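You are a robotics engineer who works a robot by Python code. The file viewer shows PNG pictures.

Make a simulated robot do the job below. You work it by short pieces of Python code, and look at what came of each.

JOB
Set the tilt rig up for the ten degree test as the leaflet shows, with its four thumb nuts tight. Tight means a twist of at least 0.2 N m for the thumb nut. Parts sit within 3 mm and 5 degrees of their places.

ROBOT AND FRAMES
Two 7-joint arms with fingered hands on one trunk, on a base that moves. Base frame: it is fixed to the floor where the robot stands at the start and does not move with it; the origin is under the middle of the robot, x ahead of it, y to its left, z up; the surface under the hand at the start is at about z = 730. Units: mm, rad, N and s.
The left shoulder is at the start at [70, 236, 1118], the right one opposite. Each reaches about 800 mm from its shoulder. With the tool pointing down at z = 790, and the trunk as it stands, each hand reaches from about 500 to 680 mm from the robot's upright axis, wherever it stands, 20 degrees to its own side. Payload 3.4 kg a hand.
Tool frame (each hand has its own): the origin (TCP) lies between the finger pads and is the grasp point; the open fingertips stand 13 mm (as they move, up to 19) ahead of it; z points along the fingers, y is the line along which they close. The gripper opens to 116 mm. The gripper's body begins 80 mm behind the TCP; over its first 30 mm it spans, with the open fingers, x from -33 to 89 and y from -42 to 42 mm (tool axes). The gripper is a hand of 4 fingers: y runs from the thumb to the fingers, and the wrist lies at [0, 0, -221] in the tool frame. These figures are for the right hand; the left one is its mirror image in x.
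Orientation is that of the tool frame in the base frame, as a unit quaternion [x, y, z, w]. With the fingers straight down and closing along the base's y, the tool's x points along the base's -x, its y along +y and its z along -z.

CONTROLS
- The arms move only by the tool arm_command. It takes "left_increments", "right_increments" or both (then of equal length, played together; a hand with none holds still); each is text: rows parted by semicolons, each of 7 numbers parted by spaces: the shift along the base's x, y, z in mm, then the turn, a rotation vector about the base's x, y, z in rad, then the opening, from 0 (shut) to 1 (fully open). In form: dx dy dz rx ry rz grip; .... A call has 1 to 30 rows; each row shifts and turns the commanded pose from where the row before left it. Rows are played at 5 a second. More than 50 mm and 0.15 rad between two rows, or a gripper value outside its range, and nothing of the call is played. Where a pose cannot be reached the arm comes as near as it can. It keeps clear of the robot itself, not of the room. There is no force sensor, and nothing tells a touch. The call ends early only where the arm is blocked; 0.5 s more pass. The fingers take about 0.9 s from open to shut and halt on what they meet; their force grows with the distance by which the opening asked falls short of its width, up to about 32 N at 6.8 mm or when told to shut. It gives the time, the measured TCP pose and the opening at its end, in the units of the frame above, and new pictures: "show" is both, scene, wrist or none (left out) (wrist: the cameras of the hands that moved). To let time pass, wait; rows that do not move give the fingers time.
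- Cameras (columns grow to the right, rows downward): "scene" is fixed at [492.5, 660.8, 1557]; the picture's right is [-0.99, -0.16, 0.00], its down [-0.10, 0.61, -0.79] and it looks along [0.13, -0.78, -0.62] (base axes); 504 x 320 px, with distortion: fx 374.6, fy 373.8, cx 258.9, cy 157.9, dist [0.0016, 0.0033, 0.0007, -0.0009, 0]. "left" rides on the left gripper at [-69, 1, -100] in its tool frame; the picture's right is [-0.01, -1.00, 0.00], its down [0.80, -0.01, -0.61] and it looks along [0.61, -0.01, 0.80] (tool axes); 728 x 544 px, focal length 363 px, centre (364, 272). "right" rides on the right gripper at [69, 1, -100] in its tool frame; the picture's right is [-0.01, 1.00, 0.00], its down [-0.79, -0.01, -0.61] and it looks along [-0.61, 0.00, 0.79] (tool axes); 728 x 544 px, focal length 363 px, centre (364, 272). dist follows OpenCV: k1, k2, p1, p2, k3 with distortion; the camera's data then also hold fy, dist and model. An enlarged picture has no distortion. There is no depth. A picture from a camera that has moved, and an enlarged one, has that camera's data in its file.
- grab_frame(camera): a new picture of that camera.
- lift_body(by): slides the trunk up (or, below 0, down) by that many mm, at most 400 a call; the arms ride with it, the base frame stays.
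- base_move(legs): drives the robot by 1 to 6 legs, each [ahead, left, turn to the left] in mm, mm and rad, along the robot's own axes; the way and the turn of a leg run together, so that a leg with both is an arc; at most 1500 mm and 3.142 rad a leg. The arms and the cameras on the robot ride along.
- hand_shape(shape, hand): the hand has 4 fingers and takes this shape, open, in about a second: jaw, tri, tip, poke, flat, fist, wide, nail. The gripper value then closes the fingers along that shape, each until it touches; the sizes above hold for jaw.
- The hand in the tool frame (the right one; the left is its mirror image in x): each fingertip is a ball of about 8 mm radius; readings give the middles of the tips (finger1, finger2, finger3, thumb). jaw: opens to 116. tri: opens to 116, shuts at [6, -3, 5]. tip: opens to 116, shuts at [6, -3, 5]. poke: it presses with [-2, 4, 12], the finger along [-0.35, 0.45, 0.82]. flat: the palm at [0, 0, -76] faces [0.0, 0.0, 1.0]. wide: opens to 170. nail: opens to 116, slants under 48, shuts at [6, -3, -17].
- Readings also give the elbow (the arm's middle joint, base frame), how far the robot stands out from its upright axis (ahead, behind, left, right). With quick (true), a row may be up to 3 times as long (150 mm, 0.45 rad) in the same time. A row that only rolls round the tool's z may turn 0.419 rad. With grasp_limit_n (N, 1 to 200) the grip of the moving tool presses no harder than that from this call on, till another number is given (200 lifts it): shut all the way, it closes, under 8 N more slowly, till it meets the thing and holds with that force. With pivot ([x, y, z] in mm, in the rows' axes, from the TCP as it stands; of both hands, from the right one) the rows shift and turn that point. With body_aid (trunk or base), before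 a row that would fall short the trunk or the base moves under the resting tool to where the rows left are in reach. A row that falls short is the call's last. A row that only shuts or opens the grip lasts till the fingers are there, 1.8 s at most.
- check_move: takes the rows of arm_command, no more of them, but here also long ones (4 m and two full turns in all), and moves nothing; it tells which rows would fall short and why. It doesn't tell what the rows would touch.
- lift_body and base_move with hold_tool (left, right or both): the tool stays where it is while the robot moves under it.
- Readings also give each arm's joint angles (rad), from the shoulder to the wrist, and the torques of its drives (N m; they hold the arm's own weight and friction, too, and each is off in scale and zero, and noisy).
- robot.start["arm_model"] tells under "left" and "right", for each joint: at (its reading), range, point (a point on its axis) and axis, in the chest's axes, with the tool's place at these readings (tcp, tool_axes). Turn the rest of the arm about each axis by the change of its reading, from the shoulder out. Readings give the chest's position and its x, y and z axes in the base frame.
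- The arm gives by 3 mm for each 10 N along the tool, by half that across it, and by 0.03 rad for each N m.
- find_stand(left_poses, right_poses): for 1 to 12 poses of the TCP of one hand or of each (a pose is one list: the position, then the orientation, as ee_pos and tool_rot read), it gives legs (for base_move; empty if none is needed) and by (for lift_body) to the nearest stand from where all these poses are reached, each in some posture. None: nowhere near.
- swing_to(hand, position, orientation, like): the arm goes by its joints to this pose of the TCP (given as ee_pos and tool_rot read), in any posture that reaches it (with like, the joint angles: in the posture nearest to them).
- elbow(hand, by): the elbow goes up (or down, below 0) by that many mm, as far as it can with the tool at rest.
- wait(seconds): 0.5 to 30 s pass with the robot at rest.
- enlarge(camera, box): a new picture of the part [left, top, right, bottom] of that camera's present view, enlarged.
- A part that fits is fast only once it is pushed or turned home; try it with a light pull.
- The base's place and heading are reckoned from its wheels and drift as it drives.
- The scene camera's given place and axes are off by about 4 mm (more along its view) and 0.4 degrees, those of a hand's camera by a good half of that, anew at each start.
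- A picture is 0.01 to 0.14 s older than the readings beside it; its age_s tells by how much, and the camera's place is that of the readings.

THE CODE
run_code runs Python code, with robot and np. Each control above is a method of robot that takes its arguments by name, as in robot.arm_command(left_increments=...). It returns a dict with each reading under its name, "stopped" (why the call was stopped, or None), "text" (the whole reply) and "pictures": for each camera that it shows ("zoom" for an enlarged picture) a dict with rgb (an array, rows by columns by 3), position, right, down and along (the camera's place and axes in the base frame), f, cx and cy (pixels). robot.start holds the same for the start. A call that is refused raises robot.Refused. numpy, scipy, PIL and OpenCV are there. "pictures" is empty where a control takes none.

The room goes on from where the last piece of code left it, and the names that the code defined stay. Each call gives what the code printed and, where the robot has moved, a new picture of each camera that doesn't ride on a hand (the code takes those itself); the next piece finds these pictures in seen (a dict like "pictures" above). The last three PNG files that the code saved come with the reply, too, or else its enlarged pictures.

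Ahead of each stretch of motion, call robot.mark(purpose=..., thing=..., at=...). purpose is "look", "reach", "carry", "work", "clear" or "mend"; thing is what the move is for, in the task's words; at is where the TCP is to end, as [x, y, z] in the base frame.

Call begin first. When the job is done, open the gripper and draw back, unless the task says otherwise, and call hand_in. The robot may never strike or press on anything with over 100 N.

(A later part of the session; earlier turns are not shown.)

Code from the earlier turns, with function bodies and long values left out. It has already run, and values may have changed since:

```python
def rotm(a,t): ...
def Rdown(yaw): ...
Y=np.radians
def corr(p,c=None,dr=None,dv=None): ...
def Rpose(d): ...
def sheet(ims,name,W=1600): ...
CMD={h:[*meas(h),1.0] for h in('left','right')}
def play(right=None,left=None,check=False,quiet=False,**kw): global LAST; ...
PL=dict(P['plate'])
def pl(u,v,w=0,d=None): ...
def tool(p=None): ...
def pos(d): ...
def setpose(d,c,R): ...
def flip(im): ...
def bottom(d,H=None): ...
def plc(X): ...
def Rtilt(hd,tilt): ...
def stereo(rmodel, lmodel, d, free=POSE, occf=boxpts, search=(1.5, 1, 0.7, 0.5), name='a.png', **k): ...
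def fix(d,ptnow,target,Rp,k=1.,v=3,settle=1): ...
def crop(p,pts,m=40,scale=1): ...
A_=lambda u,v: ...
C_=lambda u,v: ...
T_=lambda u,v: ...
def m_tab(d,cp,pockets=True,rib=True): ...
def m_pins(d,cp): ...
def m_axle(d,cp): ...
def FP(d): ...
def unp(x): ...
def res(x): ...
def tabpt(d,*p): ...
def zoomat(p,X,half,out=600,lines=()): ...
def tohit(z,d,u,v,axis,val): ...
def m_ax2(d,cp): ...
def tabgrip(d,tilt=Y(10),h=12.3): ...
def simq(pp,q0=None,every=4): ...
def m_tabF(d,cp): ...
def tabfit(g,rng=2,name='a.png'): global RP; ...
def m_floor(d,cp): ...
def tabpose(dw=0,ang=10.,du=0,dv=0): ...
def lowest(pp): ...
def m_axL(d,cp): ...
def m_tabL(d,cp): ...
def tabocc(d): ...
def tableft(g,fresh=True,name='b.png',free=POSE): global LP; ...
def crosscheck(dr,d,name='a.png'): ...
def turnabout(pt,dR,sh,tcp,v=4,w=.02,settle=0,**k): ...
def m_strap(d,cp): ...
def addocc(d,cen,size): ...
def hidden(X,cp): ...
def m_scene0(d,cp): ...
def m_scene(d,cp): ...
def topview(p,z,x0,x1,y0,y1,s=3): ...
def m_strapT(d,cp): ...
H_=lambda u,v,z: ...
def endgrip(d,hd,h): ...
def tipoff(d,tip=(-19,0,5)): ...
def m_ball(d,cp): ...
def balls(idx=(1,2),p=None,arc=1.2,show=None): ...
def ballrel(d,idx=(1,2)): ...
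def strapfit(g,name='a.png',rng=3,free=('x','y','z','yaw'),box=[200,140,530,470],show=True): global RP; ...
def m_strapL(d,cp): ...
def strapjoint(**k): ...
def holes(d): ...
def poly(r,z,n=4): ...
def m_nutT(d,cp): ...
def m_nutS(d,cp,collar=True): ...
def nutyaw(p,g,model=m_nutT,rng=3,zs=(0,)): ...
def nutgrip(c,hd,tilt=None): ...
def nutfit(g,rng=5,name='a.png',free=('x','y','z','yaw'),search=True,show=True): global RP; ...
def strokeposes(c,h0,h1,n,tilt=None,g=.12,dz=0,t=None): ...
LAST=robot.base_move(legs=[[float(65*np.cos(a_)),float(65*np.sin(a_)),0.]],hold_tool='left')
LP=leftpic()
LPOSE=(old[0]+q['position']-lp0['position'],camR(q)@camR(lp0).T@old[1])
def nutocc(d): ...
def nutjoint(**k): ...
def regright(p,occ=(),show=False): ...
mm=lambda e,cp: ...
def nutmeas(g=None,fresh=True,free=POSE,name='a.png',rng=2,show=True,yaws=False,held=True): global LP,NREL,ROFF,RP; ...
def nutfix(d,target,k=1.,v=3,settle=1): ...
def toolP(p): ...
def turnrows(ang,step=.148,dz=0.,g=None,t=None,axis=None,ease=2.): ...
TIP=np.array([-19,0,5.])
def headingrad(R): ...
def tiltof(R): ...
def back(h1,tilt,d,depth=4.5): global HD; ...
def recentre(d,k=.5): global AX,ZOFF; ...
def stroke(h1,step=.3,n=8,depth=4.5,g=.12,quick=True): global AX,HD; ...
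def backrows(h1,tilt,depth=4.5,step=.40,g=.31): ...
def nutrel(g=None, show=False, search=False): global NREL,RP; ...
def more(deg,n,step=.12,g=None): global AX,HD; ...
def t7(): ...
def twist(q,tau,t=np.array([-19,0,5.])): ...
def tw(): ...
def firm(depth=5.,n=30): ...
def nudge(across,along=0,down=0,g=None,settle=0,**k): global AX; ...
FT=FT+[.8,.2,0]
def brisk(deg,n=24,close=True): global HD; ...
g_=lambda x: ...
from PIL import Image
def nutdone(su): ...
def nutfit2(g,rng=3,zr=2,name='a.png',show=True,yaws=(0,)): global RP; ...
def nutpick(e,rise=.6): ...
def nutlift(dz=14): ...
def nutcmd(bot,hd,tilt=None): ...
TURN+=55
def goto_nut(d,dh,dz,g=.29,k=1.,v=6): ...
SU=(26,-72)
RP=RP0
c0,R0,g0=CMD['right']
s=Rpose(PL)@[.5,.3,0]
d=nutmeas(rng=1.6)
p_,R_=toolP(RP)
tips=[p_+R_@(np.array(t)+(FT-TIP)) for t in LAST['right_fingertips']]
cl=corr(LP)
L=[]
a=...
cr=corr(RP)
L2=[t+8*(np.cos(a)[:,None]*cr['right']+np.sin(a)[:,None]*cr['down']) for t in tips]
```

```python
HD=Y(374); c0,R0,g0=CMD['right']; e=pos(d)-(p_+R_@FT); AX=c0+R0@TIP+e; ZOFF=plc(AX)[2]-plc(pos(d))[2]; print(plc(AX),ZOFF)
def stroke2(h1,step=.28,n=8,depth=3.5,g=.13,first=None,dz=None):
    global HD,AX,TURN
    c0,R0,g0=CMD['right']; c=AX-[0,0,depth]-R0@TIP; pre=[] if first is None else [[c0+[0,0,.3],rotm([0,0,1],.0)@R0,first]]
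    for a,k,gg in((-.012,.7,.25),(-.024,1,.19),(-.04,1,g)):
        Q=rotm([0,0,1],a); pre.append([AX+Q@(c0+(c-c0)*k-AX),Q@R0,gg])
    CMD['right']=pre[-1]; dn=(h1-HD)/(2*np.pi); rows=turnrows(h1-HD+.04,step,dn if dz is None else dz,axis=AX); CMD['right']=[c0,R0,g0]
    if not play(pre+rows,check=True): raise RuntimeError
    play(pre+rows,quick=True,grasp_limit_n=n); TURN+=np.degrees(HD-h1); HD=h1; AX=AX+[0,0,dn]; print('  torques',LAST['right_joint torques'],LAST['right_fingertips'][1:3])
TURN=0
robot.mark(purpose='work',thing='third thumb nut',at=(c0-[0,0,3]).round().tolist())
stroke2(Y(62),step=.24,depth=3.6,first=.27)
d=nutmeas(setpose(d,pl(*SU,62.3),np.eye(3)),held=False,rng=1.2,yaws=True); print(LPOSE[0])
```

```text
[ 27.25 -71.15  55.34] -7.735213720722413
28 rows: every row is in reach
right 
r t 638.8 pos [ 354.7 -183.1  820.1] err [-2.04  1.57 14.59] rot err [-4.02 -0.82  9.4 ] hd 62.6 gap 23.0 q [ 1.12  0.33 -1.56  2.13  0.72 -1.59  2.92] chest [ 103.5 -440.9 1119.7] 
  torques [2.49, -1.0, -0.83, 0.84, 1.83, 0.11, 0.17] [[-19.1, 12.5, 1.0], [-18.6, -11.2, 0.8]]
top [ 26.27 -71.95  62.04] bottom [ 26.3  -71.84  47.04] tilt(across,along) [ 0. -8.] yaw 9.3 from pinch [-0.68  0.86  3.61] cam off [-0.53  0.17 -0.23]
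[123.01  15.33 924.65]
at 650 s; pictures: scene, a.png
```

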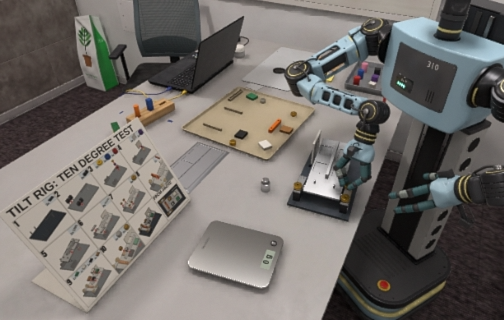

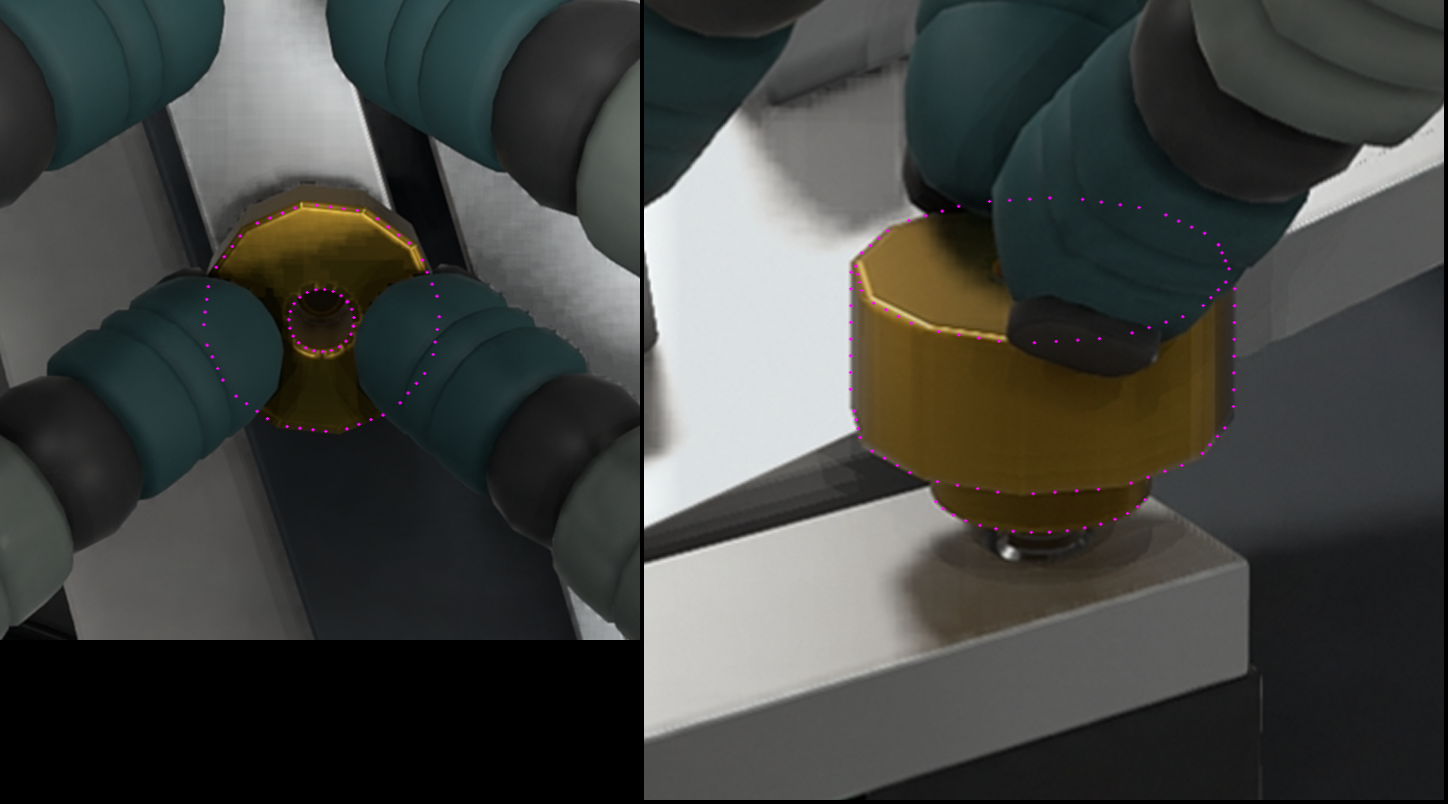

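```python
def back2(h1,tilt,d,depth=-10.5,g=.2,lift=None,step=.40):
    global HD
    c0,R0,g0=CMD['right']; t0=tiltof(R0); p0=c0+R0@TIP; p1=AX-[0,0,depth]; ang=h1-HD
    pm=np.array([p0[0],p0[1],AX[2]+(lift if lift is not None else -depth)])
    def prof(n): k=np.arange(n); return np.minimum(1,np.minimum((k+1)/2,((n-k)/3.3)**1.5))
    n=1
    while prof(n).sum()*step<abs(ang): n+=1
    S=np.cumsum(prof(n))/prof(n).sum(); rows=[[p0+(pm-p0)*.6-R0@TIP,R0,g0],[pm-R0@TIP,R0,g]]
    for s in S:
        R=Rtilt(HD+ang*s,t0+(tilt-t0)*s); rows.append([pm+(p1-pm)*s-R@TIP,R,g])
    if not play(rows,check=True): raise RuntimeError
    play(rows,quick=True); HD=h1
    d=nutmeas(setpose(d,pl(*SU,plc(AX)[2]-ZOFF),np.eye(3)),held=False,rng=1.2,yaws=True,free=['x','y','z','yaw']); print('  left cam',LPOSE[0]); return d
d=back2(Y(384),Y(-14),d); recentre(d,.7)
```

```text
19 rows: every row is in reach
right 
r t 656.7 pos [ 365.5 -189.   824.6] err [0.22 2.19 7.84] rot err [ 1.45 -1.27  1.3 ] hd 24.1 gap 23.2 q [ 1.58  0.16 -1.82  1.94  1.27 -1.45 -2.62] chest [ 104.2 -440.6 1117.2] 
top [ 26.15 -72.14  62.15] bottom [ 26.15 -72.14  47.15] tilt(across,along) [0. 0.] yaw 9.9 from pinch [-1.1   0.17 10.32] cam off [-2.69  1.48 -1.1 ]
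  left cam [123.23  15.7  924.53]
  axis [ 348.89 -198.62  796.94] seen [ 348.61 -198.8   796.99]
at 657 s; pictures: scene, a.png
```

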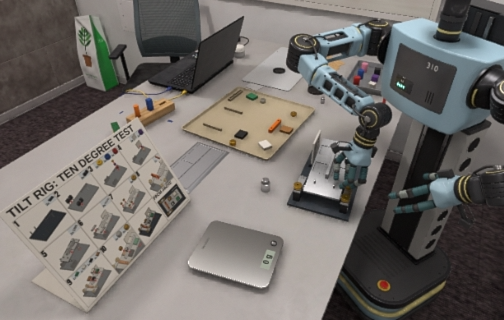

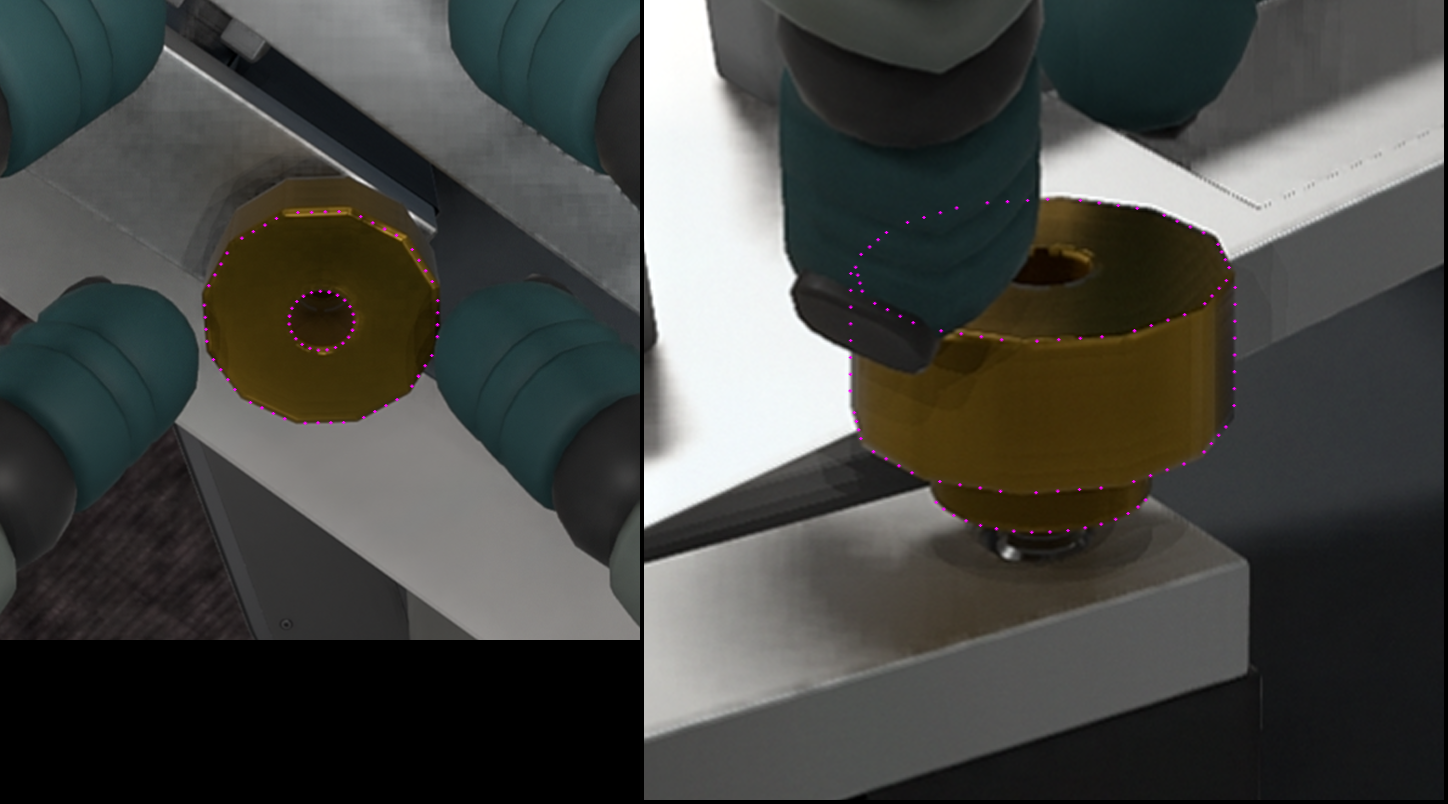

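```python
def spin(h1,step=.30,n=8,depth=-3.3,G=(.2,.14,.07)):
    global HD,AX,TURN
    c0,R0,g0=CMD['right']; c=AX-[0,0,depth]-R0@TIP; pre=[]
    for a,k,gg in zip((-.012,-.024,-.04),(.6,1,1),G):
        Q=rotm([0,0,1],a); pre.append([AX+Q@(c0+(c-c0)*k-AX),Q@R0,gg])
    CMD['right']=pre[-1]; dn=(h1-HD)/(2*np.pi); rows=turnrows(h1-HD+.04,step,dn,axis=AX); CMD['right']=[c0,R0,g0]
    if not play(pre+rows,check=True): raise RuntimeError
    play(pre+rows,quick=True,grasp_limit_n=n); TURN+=np.degrees(HD-h1); HD=h1; AX=AX+[0,0,dn]; print('  torques',LAST['right_joint torques'],LAST['right_fingertips'][1:3])
spin(Y(50))
d=nutmeas(setpose(d,pl(*SU,61.3),np.eye(3)),held=False,rng=1.2,yaws=True,free=['x','y','z','yaw']); print(LPOSE[0],TURN,48.1-TURN/360)
```

```text
24 rows: every row is in reach
right 
r t 662.0 pos [ 359.8 -183.9  819. ] err [-0.16  1.52 10.24] rot err [1.41 3.69 1.9 ] hd 50.1 gap 12.2 q [ 1.07  0.25 -1.45  1.99  0.87 -1.72  3.01] chest [ 104.3 -441.8 1118.9] 
  torques [7.45, -2.8, 4.73, 2.86, 0.59, -0.12, 0.11] [[-18.7, 11.7, 3.0], [-18.6, -11.4, 2.8]]
top [ 26.23 -72.11  61.21] bottom [ 26.23 -72.11  46.21] tilt(across,along) [0. 0.] yaw 14.7 from pinch [-0.73  0.28  5.7 ] cam off [-1.94  1.39  0.51]
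[123.21  15.74 924.47] 646.0 46.30555555555556
at 662 s; pictures: scene, a.png
```

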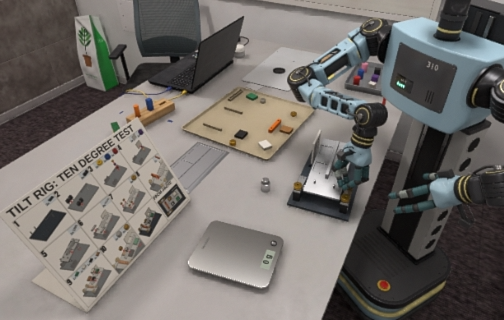

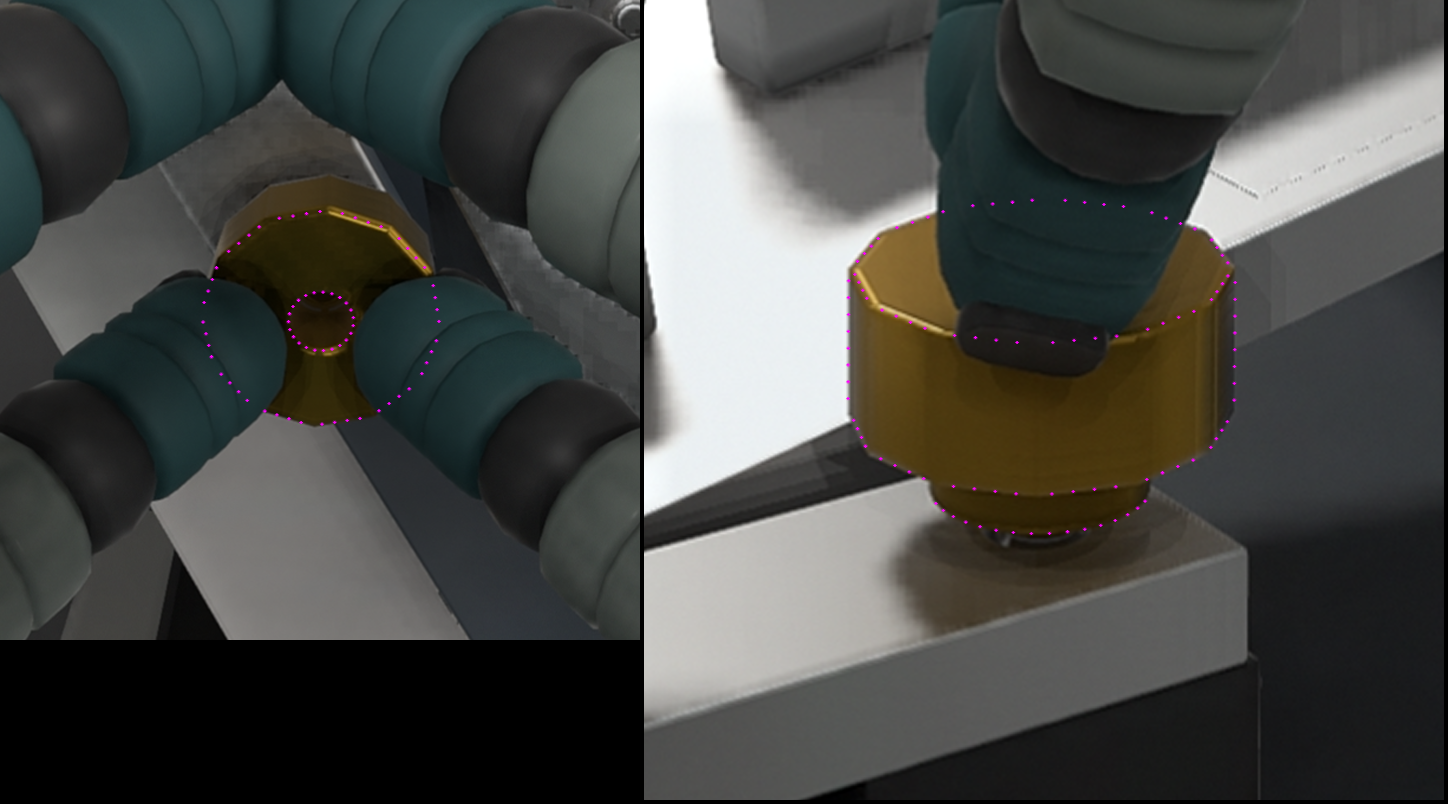

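```python
for k in range(2):
    d=back2(Y(390),Y(-14),d); recentre(d,.5); print('TURN',TURN,'expected bottom %.2f'%(48.05-TURN/360))
    if abs(plc(bottom(d))[2]-(48.05-TURN/360))>.4: print('check'); break
    spin(Y(56))
else:
    d=back2(Y(390),Y(-14),d); recentre(d,.5); print('TURN',TURN,'expected bottom %.2f'%(48.05-TURN/360))
```

```text
19 rows: every row is in reach
right 
r t 666.5 pos [ 362.  -189.9  824.5] err [-1.81  0.11  8.54] rot err [ 1.49 -2.17  0.1 ] hd 30.0 gap 23.5 q [ 1.55  0.18 -1.81  1.96  1.23 -1.45 -2.71] chest [ 103.9 -441.6 1119.7] 
top [ 26.22 -72.09  61.23] bottom [ 26.22 -72.09  46.23] tilt(across,along) [0. 0.] yaw 13.2 from pinch [ 0.61 -0.81 11.78] cam off [-2.73  2.59  0.27]
  left cam [123.13  15.53 924.62]
  axis [ 348.95 -198.12  795.37] seen [ 349.01 -197.62  794.73]
TURN 646.0 expected bottom 46.26
24 rows: every row is in reach
right 
r t 671.9 pos [ 358.1 -181.9  819. ] err [-0.49  1.94 11.81] rot err [ 0.96 -2.73  0.18] hd 56.0 gap 8.9 q [ 1.04  0.26 -1.42  1.99  0.85 -1.72  2.89] chest [ 103.8 -441.4 1119.5] 
  torques [7.19, -3.11, 3.6, 2.59, 0.58, 0.29, 0.15] [[-18.7, 13.1, 4.8], [-19.9, -14.1, 5.1]]
19 rows: every row is in reach
right 
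r t 676.3 pos [ 364.3 -189.2  825.4] err [ 0.43  0.31 11.01] rot err [-1.22  1.22 -1.93] hd 29.9 gap 23.4 q [ 1.54  0.18 -1.79  1.95  1.23 -1.47 -2.72] chest [ 103.6 -441.1 1119. ] 
top [ 26.21 -72.09  60.49] bottom [ 26.21 -72.09  45.49] tilt(across,along) [0. 0.] yaw 29.2 from pinch [ 0.09  0.14 12.48] cam off [-3.49  1.27 -0.04]
  left cam [123.19  15.52 924.83]
  axis [ 349.03 -198.16  793.45] seen [ 349.1  -198.2   792.46]
TURN 980.0 expected bottom 45.33
24 rows: every row is in reach
right 
r t 681.7 pos [ 357.7 -184.4  817.6] err [-0.96 -0.52 12.33] rot err [-3.81  6.25 -0.18] hd 55.9 gap 10.0 q [ 0.99  0.26 -1.38  2.    0.82 -1.75  2.86] chest [ 104.3 -440.7 1119.8] 
  torques [7.11, -1.25, 3.86, 2.65, 0.16, -0.44, 0.07] [[-19.0, 13.0, 3.5], [-19.5, -11.4, 4.4]]
19 rows: every row is in reach
right 
r t 685.9 pos [ 363.4 -189.1  822. ] err [-0.54  0.44  9.53] rot err [-0.47 -0.64 -3.91] hd 29.8 gap 23.4 q [ 1.52  0.18 -1.79  1.95  1.21 -1.48 -2.72] chest [ 104.8 -440.8 1120. ] 
top [ 26.16 -72.12  59.57] bottom [ 26.16 -72.12  44.57] tilt(across,along) [0. 0.] yaw 6.3 from pinch [ 0.19  0.5  11.02] cam off [-2.72  0.8   0.05]
  left cam [123.21  15.63 924.48]
  axis [ 349.23 -198.33  792.27] seen [ 349.44 -198.49  792.  ]
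TURN 1314.0 expected bottom 44.40
at 686 s; pictures: scene, a.png
```

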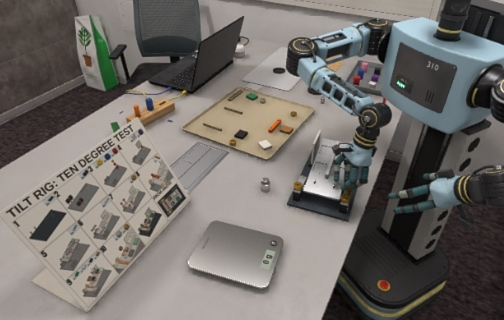

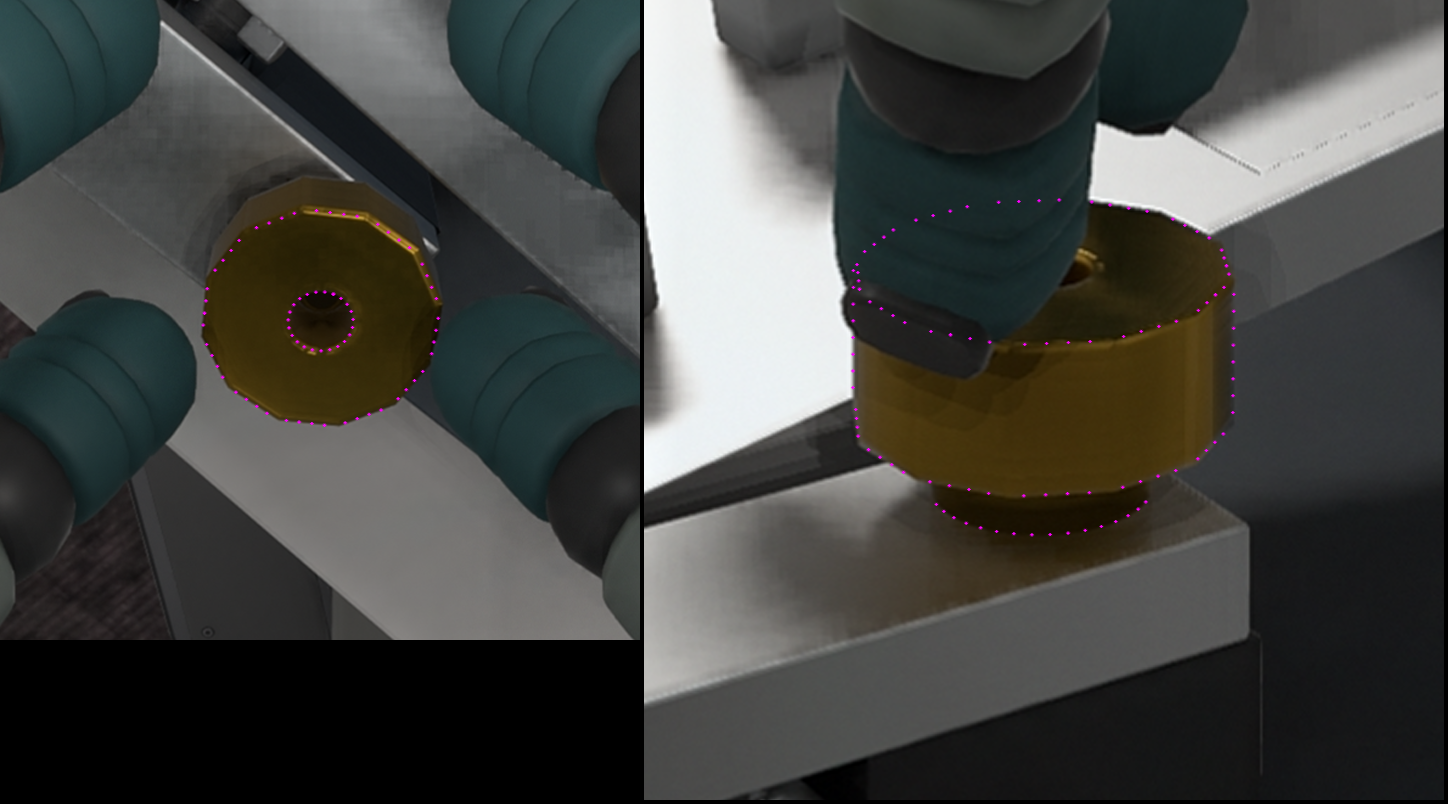

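```python
def fmt(rows): return '; '.join(' '.join(['%.3f'%x for x in r[:3]]+['%.5f'%x for x in r[3:6]]+['%.3f'%r[6]]) for r in rows)
spin(Y(188),step=.26,depth=-2.6); tw(); AX=AX+[0,0,.2]
c0,R0,g0=CMD['right']; p0=c0+R0@TIP; R1=Rtilt(HD,Y(-23))
rows=[[p0+[0,0,3.5]-R0@TIP,R0,.14]]+[[AX+[0,0,z]-Rtilt(HD,Y(t))@TIP,Rtilt(HD,Y(t)),g] for z,t,g in((8,-17,.25),(8,-21,.275),(6,-23,.275),(5,-23,.275))]
play(rows); d=nutmeas(setpose(d,pl(*SU,59.2),np.eye(3)),held=False,rng=1.2,yaws=True,free=['x','y','z','yaw']); recentre(d,.8); print(LPOSE[0])
```

```text
18 rows: every row is in reach
right 
r t 690.0 pos [ 333.9 -200.1  816. ] err [ 1.72  0.62 12.25] rot err [ 3.04 -5.12 -2.89] hd 187.9 gap 10.6 q [ 1.17  0.29 -1.45  1.81  1.41 -1.55  0.47] chest [ 105.  -442.2 1119.6] 
  torques [7.5, -2.33, 4.41, 3.23, 1.02, 0.42, 0.09] [[-18.9, 10.9, 4.0], [-19.0, -12.0, 3.9]]
  twist 0.08 moments [0.08 1.1  0.09]
r t 691.5 pos [ 333.7 -199.3  820.3] err [-0.15  1.19 11.37] rot err [-2.54 -2.1  -2.25] hd 187.8 gap 31.1 q [ 1.12  0.32 -1.39  1.73  1.53 -1.53  0.35] chest [ 104.5 -442.1 1119.6] 
top [ 25.7  -71.97  58.88] bottom [ 25.7  -71.97  43.88] tilt(across,along) [0. 0.] yaw 24.9 from pinch [-1.53 -0.86  7.12] cam off [-1.29  2.25 -0.18]
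  axis [ 350.54 -198.84  790.21] seen [ 350.86 -198.97  789.79]
[123.48  16.42 924.18]
at 692 s; pictures: scene, a.png
```

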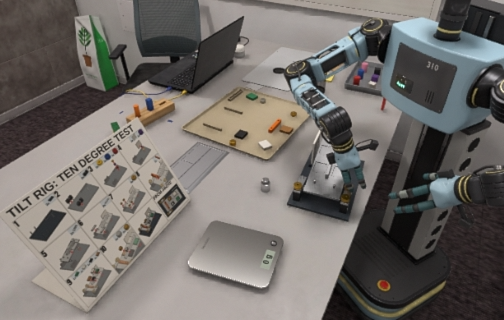

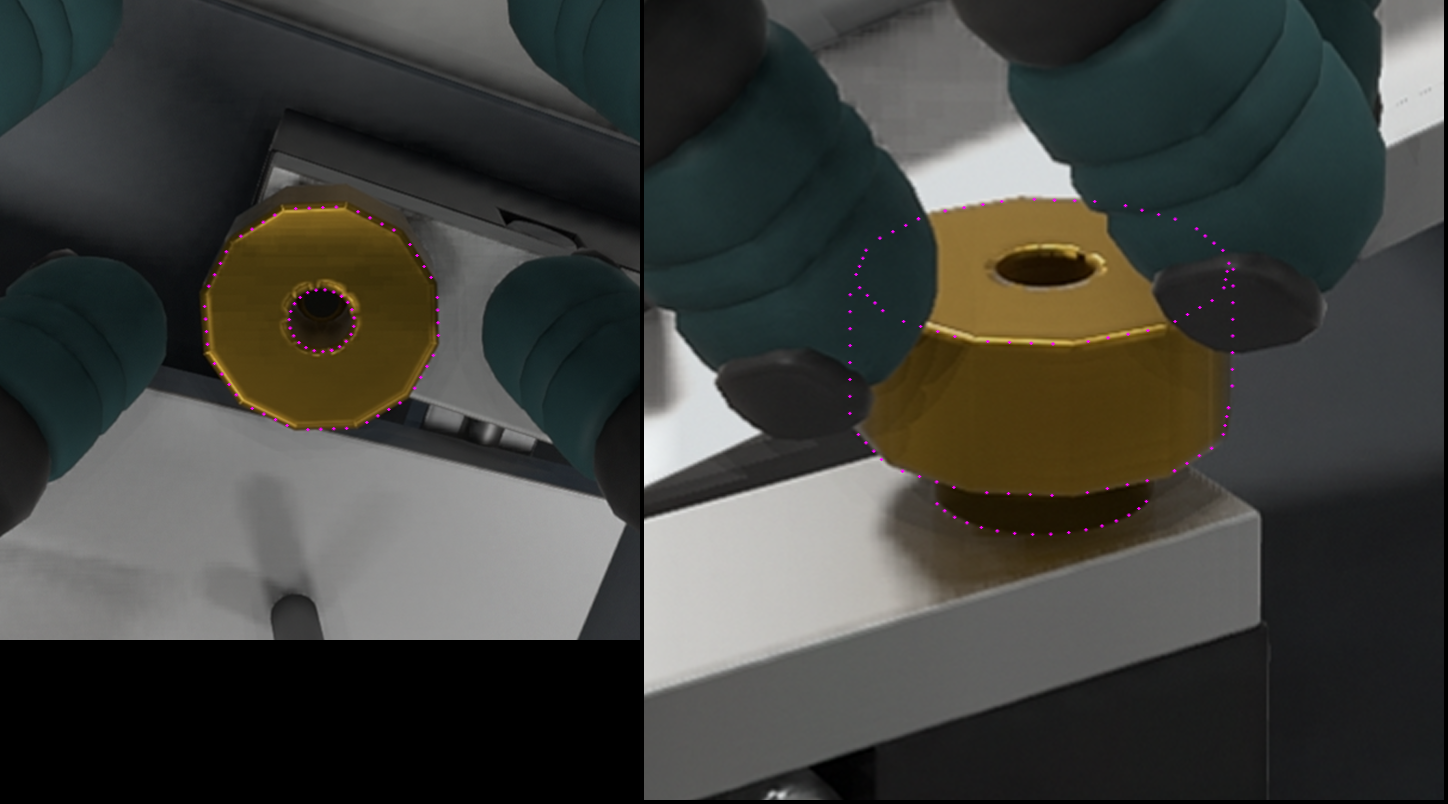

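```python
c0,R0,g0=CMD['right']; c1=AX-[0,0,4.9]-R0@TIP; s=c1-c0; print(s)
play([[c0+[s[0]*a,s[1]*a,s[2]*b_],R0,g0] for a,b_ in((.7,.25),(1,.55),(1,.82),(1,1))])
d=nutmeas(setpose(d,pl(26.1,-72.1,59.1),Rpose(d)),held=False,rng=1.2,free=['x','y','z','yaw']); tw(); print(LAST['right_joint torques'],LAST['right_fingertips'])
```

```text
[  1.3   -0.52 -11.6 ]
r t 692.7 pos [ 333.7 -199.9  809.2] err [-1.45  1.1  11.86] rot err [-2.41 -4.05 -2.23] hd 187.8 gap 31.2 q [ 1.1   0.32 -1.4   1.72  1.51 -1.52  0.33] chest [ 104.6 -442.1 1119.6] 
top [ 25.71 -71.84  58.79] bottom [ 25.71 -71.84  43.79] tilt(across,along) [0. 0.] yaw 24.4 from pinch [-0.82  0.55 -4.44] cam off [-0.73  1.76 -1.2 ]
  twist -0.00 moments [-0.1   0.39 -0.01]
[9.69, -1.02, 5.95, 2.37, 0.34, 0.22, -0.01] [[18.8, 23.9, 4.9], [-18.2, 24.1, 5.5], [-18.2, -24.5, 5.1], [18.7, -24.2, 4.0]]
at 693 s; pictures: scene, a.png
```

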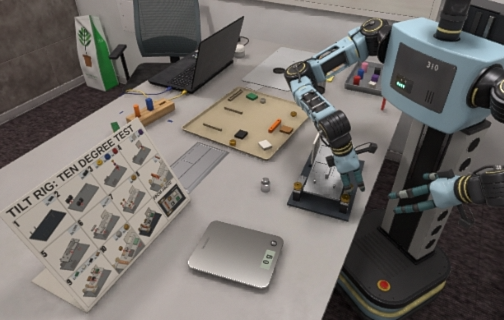

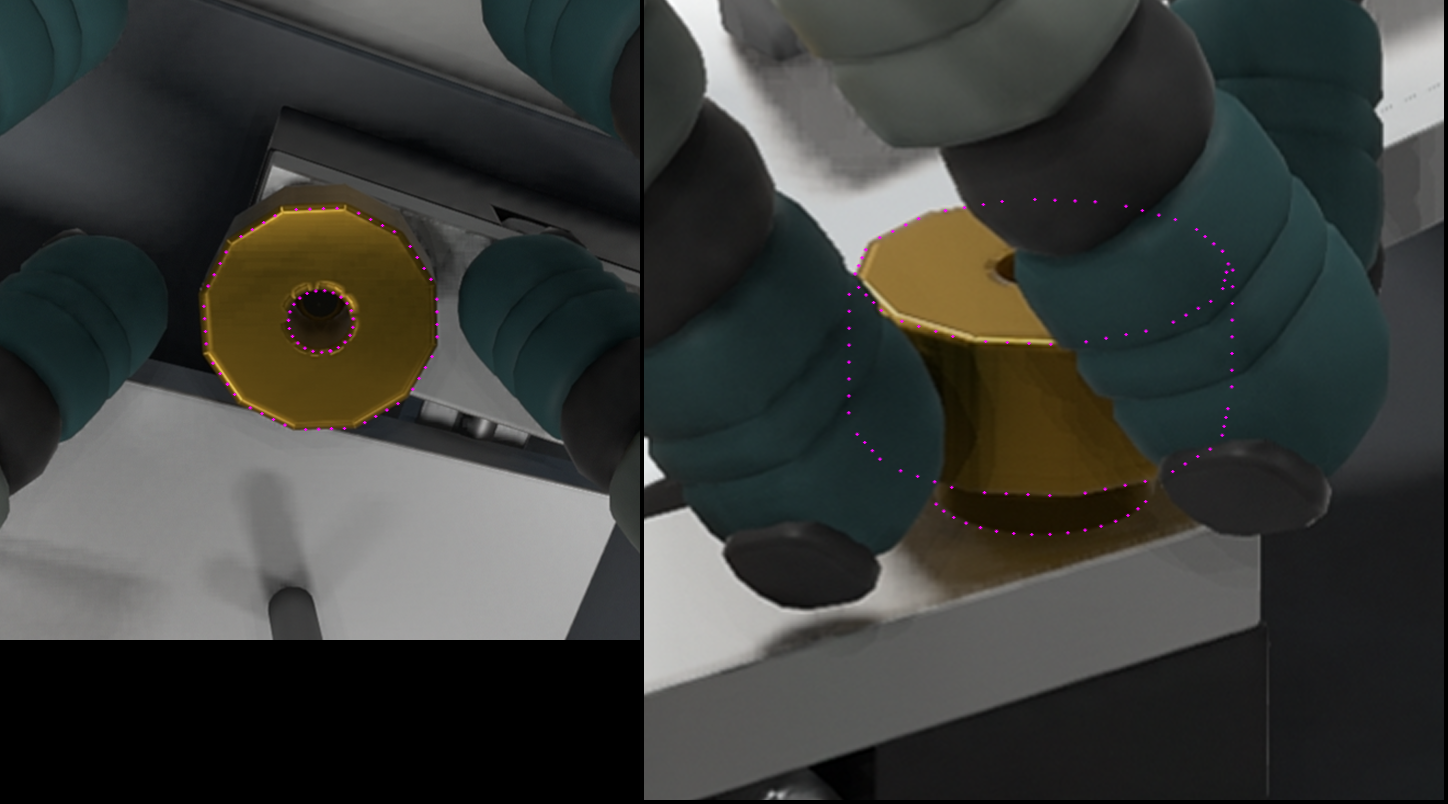

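```python
def tighten(deg,n,adj=(0,0,0),step=.14,g=.05):
    global HD,AX,TURN
    c0,R0,g0=CMD['right']; v=Rdown(HD)@np.array(adj,float); ax=c0+R0@TIP+v
    A=[(-.012,.6,.22),(-.024,1,.14),(-.04,1,g),(-.08,1,g)]; rest=Y(deg)-.08; m=int(np.ceil(rest/step)); A+=[(-.08-rest*(k+1)/m,1,g) for k in range(m)]
    rows=[[ax+rotm([0,0,1],a)@(c0+v*k-ax),rotm([0,0,1],a)@R0,gg] for a,k,gg in A]
    play(rows,grasp_limit_n=n); HD-=Y(deg); TURN+=deg; AX=np.array([ax[0],ax[1],AX[2]]); print(LAST['right_joint torques'],LAST['right_fingertips'][1:3]); return tw()
y0=d['yaw']; tighten(80,16,adj=(-.4,.4,.6))
p_,R_=tool(); NREL=(FT+R_.T@[0,0,4.8],R_.T@rotm([0,0,1],y0-Y(78))); d2=nutrel(show='a.png')
```

```text
r t 696.0 pos [ 344.3 -183.7  807.9] err [-1.78 -0.08 11.16] rot err [-1.14  4.37  5.66] hd 108.2 gap 15.4 q [ 0.95  0.47 -1.39  2.1   0.91 -1.36  1.91] chest [ 104.  -442.2 1119.8] 
[7.27, 0.68, 4.43, 2.97, 0.1, -0.3, 0.17] [[-19.4, 16.4, 3.7], [-19.0, -14.0, 3.9]]
  twist 0.18 moments [-0.04 -0.3   0.17]
cmd hd 108.0 nut-hand 2.0 from pinch [-0.03  0.26 -4.84] t5-7 [0.1, -0.3, 0.17] rot err z 5.7 tips [-19.4  16.4   3.7 -19.  -14.    3.9]
at 699 s; pictures: scene, a.png
```

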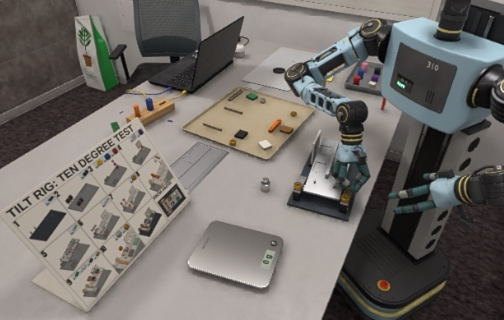

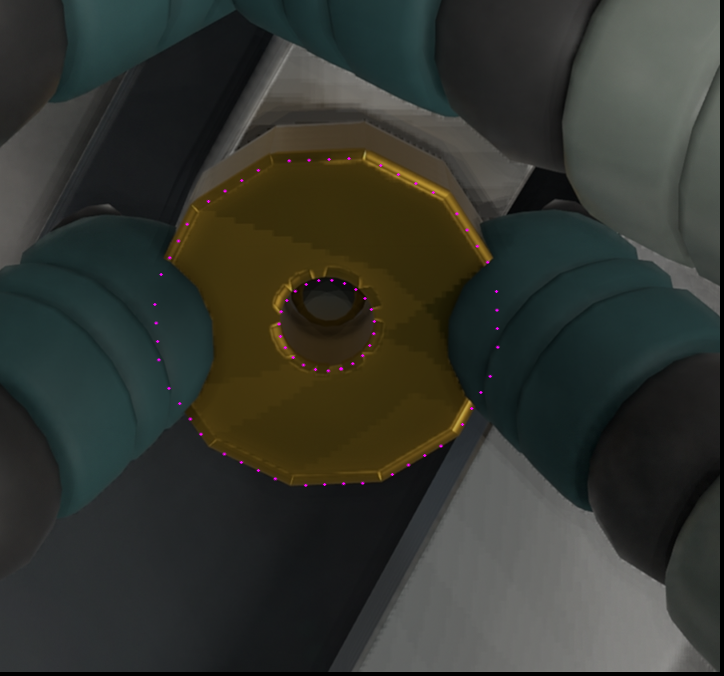

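```python
def rewind(deg,g=.255,hop=2.5):
    global HD
    c0,R0,g0=CMD['right']; ax=c0+R0@TIP; rows=[[c0+[0,0,1.1],R0,g]]; S=np.cumsum([.5,1,1,1,1,1,.6,.25]); S/=S[-1]
    for s in S:
        Q=rotm([0,0,1],Y(deg)*s); rows.append([ax+Q@(c0-ax)+[0,0,hop*min(1,2.5*(1-s))],Q@R0,g])
    play(rows,quick=True); HD+=Y(deg)
rewind(80)
d=nutmeas(setpose(d,pl(25.8,-71.9,58.9),np.eye(3)),held=False,rng=1.2,yaws=True,free=['x','y','z','yaw']); tw(); print(LAST['right_fingertips'],LPOSE[0])
```

```text
r t 703.3 pos [ 334.3 -199.4  807.9] err [-1.19  1.15 11.16] rot err [-2.84  2.21 -2.17] hd 187.8 gap 28.7 q [ 1.11  0.32 -1.41  1.72  1.52 -1.51  0.33] chest [ 104.2 -442.4 1119.7] 
top [ 25.66 -71.76  58.84] bottom [ 25.66 -71.76  43.84] tilt(across,along) [0. 0.] yaw 5.9 from pinch [-0.15  0.25 -5.36] cam off [ 0.27  2.41 -1.19]
  twist 0.11 moments [0.01 0.3  0.11]
[[19.1, 23.7, 4.7], [-19.4, 22.8, 4.8], [-18.4, -23.6, 5.4], [19.6, -23.6, 4.8]] [123.51  16.12 924.95]
at 703 s; pictures: scene, a.png
```

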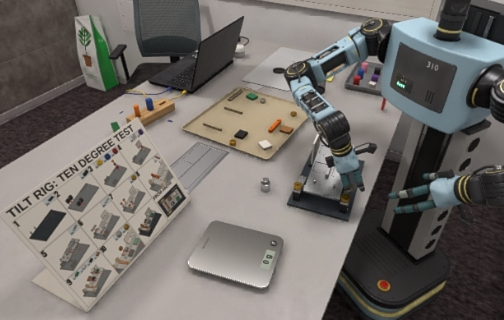

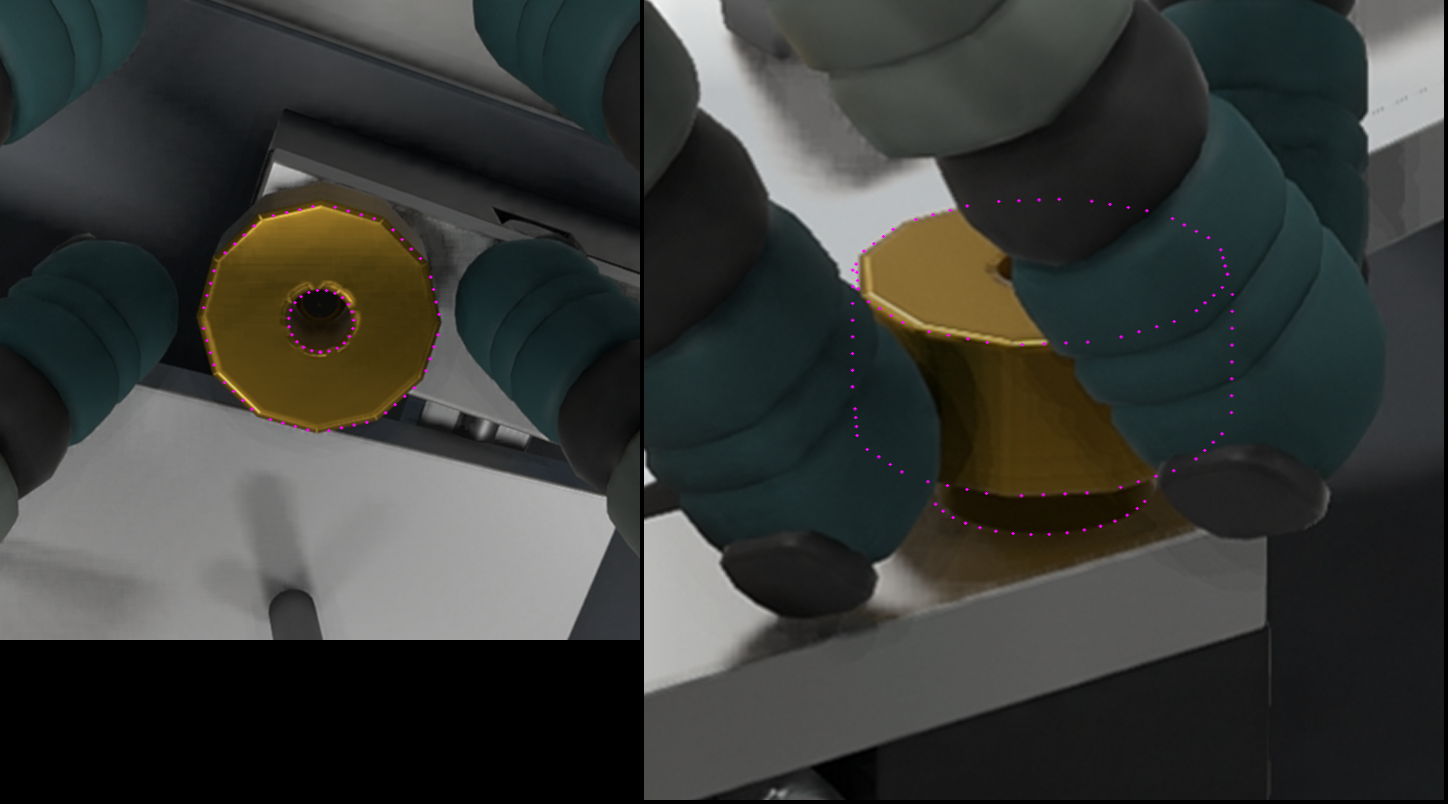

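```python
def finish(g=.26):
    pic=robot.enlarge(camera='right',box=[290,230,440,342])['pictures']['zoom']['rgb']; Image.fromarray(pic).save('b.png')
    c0,R0,_=CMD['right']; play([[c0+[0,0,1.5],R0,g]],quiet=True)
y0=d['yaw']; tighten(72,21,adj=(.1,.2,-.3)); finish()
d=nutmeas(setpose(d,pl(25.8,-71.9,58.9),np.eye(3)),held=False,rng=1.2,yaws=True,free=['x','y','z','yaw']); tw(); print('turned (mod 30)',np.degrees(y0-d['yaw'])%30,LPOSE[0])
```

```text
r t 706.5 pos [ 346.4 -187.6  808.7] err [ 2.46 -3.36 11.66] rot err [-4.14  5.21 -4.49] hd 115.6 gap 19.7 q [ 0.98  0.49 -1.39  2.08  1.   -1.32  1.75] chest [ 103.2 -443.5 1118.7] 
[10.5, -2.66, 8.7, 3.0, -1.25, 2.09, 0.13] [[-19.0, 14.8, 2.7], [-18.8, -17.2, 3.6]]
  twist 0.22 moments [-0.93  2.29  0.13]
top [ 26.16 -71.46  58.78] bottom [ 26.16 -71.46  43.78] tilt(across,along) [0. 0.] yaw 11.0 from pinch [ 0.95 -0.5  -3.55] cam off [-0.46  0.69 -0.86]
  twist 0.11 moments [-0.02  0.37  0.1 ]
turned (mod 30) 24.88787112229697 [123.53  16.35 924.81]
at 709 s; pictures: scene, b.png, a.png
```

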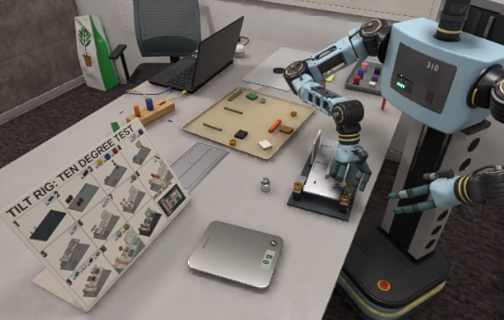

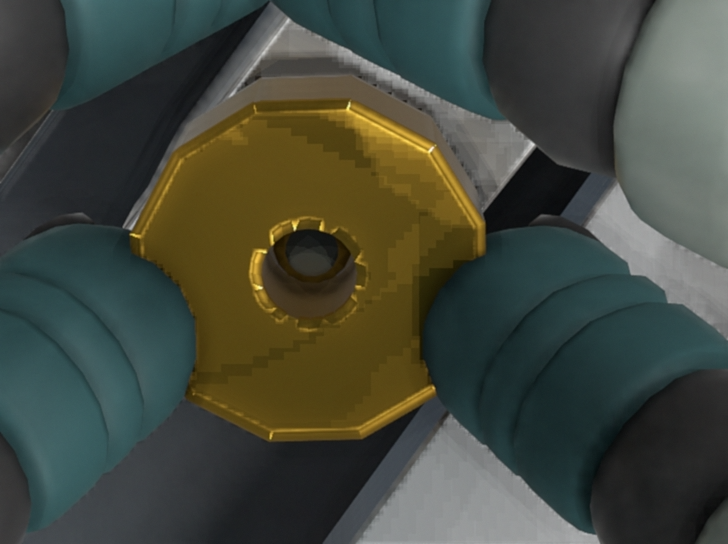

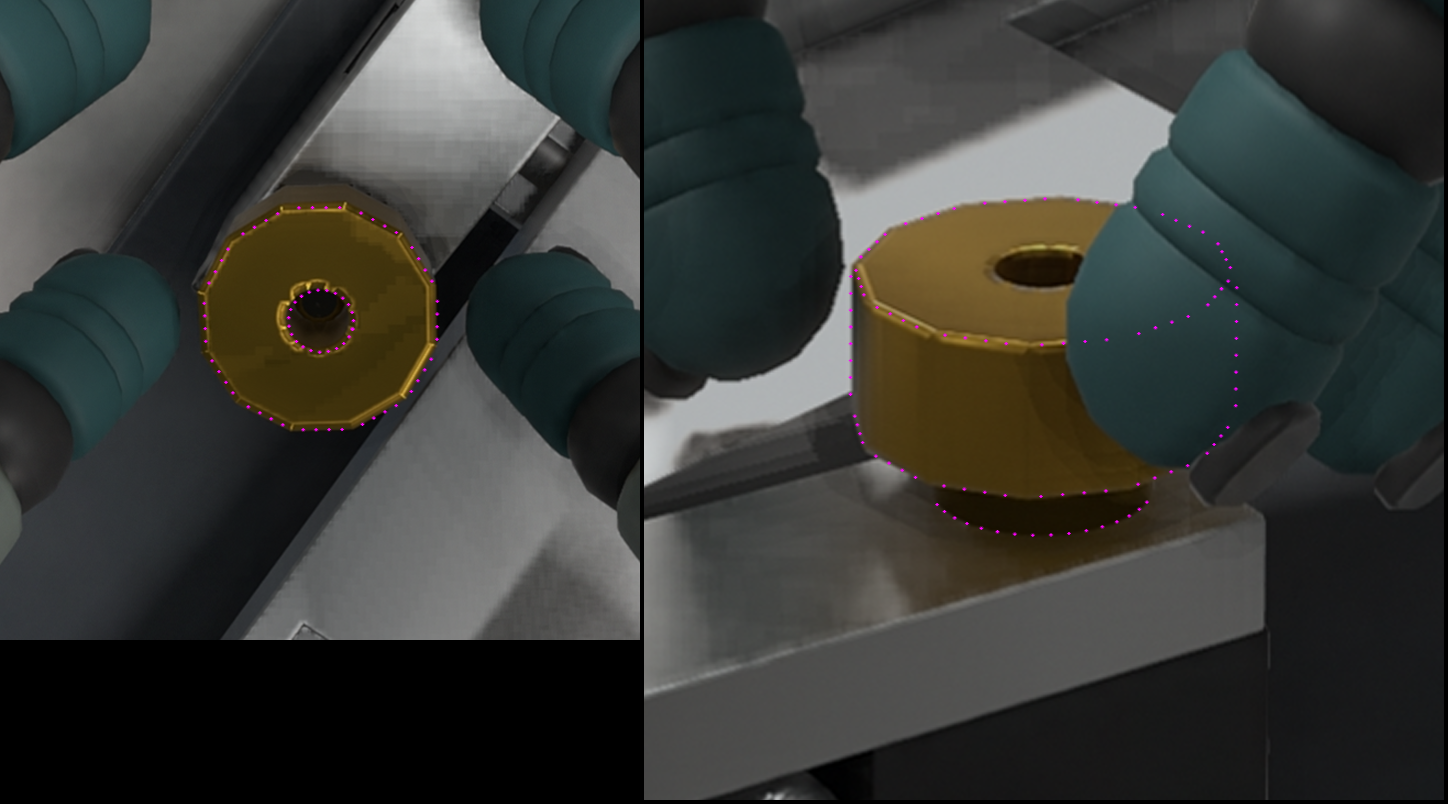

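```python
c0,R0,g0=CMD['right']; p_,R_=toolP(RP); e=pos(d)-(p_+R_@FT); p0=c0+R0@TIP; AX=np.array([*(.5*(p0+e)+.5*AX)[:2],(p0+e)[2]]); ZOFF=plc(AX)[2]-58.8
S=np.cumsum([.5,1,1,1,1,.7,.4,.15]); S/=S[-1]; p1=AX-[0,0,4.8]; rows=[]
for s in S:
    R=Rtilt(HD+(Y(180)-HD)*s,Y(-23+11*np.clip((s-.4)/.6,0,1))); rows.append([p0+(p1-p0)*s+[0,0,1.5*np.sin(np.pi*s)]-R@TIP,R,.255])
play(rows,quick=True); HD=Y(180)
d=nutmeas(setpose(d,pl(25.8,-71.9,58.9),Rpose(d)),held=False,rng=1.2,free=['x','y','z','yaw']); tw(); print(LAST['right_fingertips'],LPOSE[0])
```

```text
r t 711.5 pos [ 333.3 -198.8  804.6] err [ 0.52 -0.91 10.5 ] rot err [-2.2  -3.14 -1.78] hd 179.9 gap 28.9 q [ 1.18  0.29 -1.5   1.83  1.36 -1.5   0.63] chest [ 103.7 -441.2 1118. ] 
top [ 25.51 -71.7   58.88] bottom [ 25.51 -71.7   43.88] tilt(across,along) [0. 0.] yaw 12.3 from pinch [-0.55  1.14 -5.49] cam off [-1.34  1.96 -0.8 ]
  twist 0.06 moments [-0.01  0.26  0.06]
[[18.8, 23.1, 5.3], [-19.4, 23.2, 5.3], [-19.3, -23.6, 5.2], [18.6, -23.3, 4.4]] [123.42  15.87 924.81]
at 712 s; pictures: scene, a.png
```

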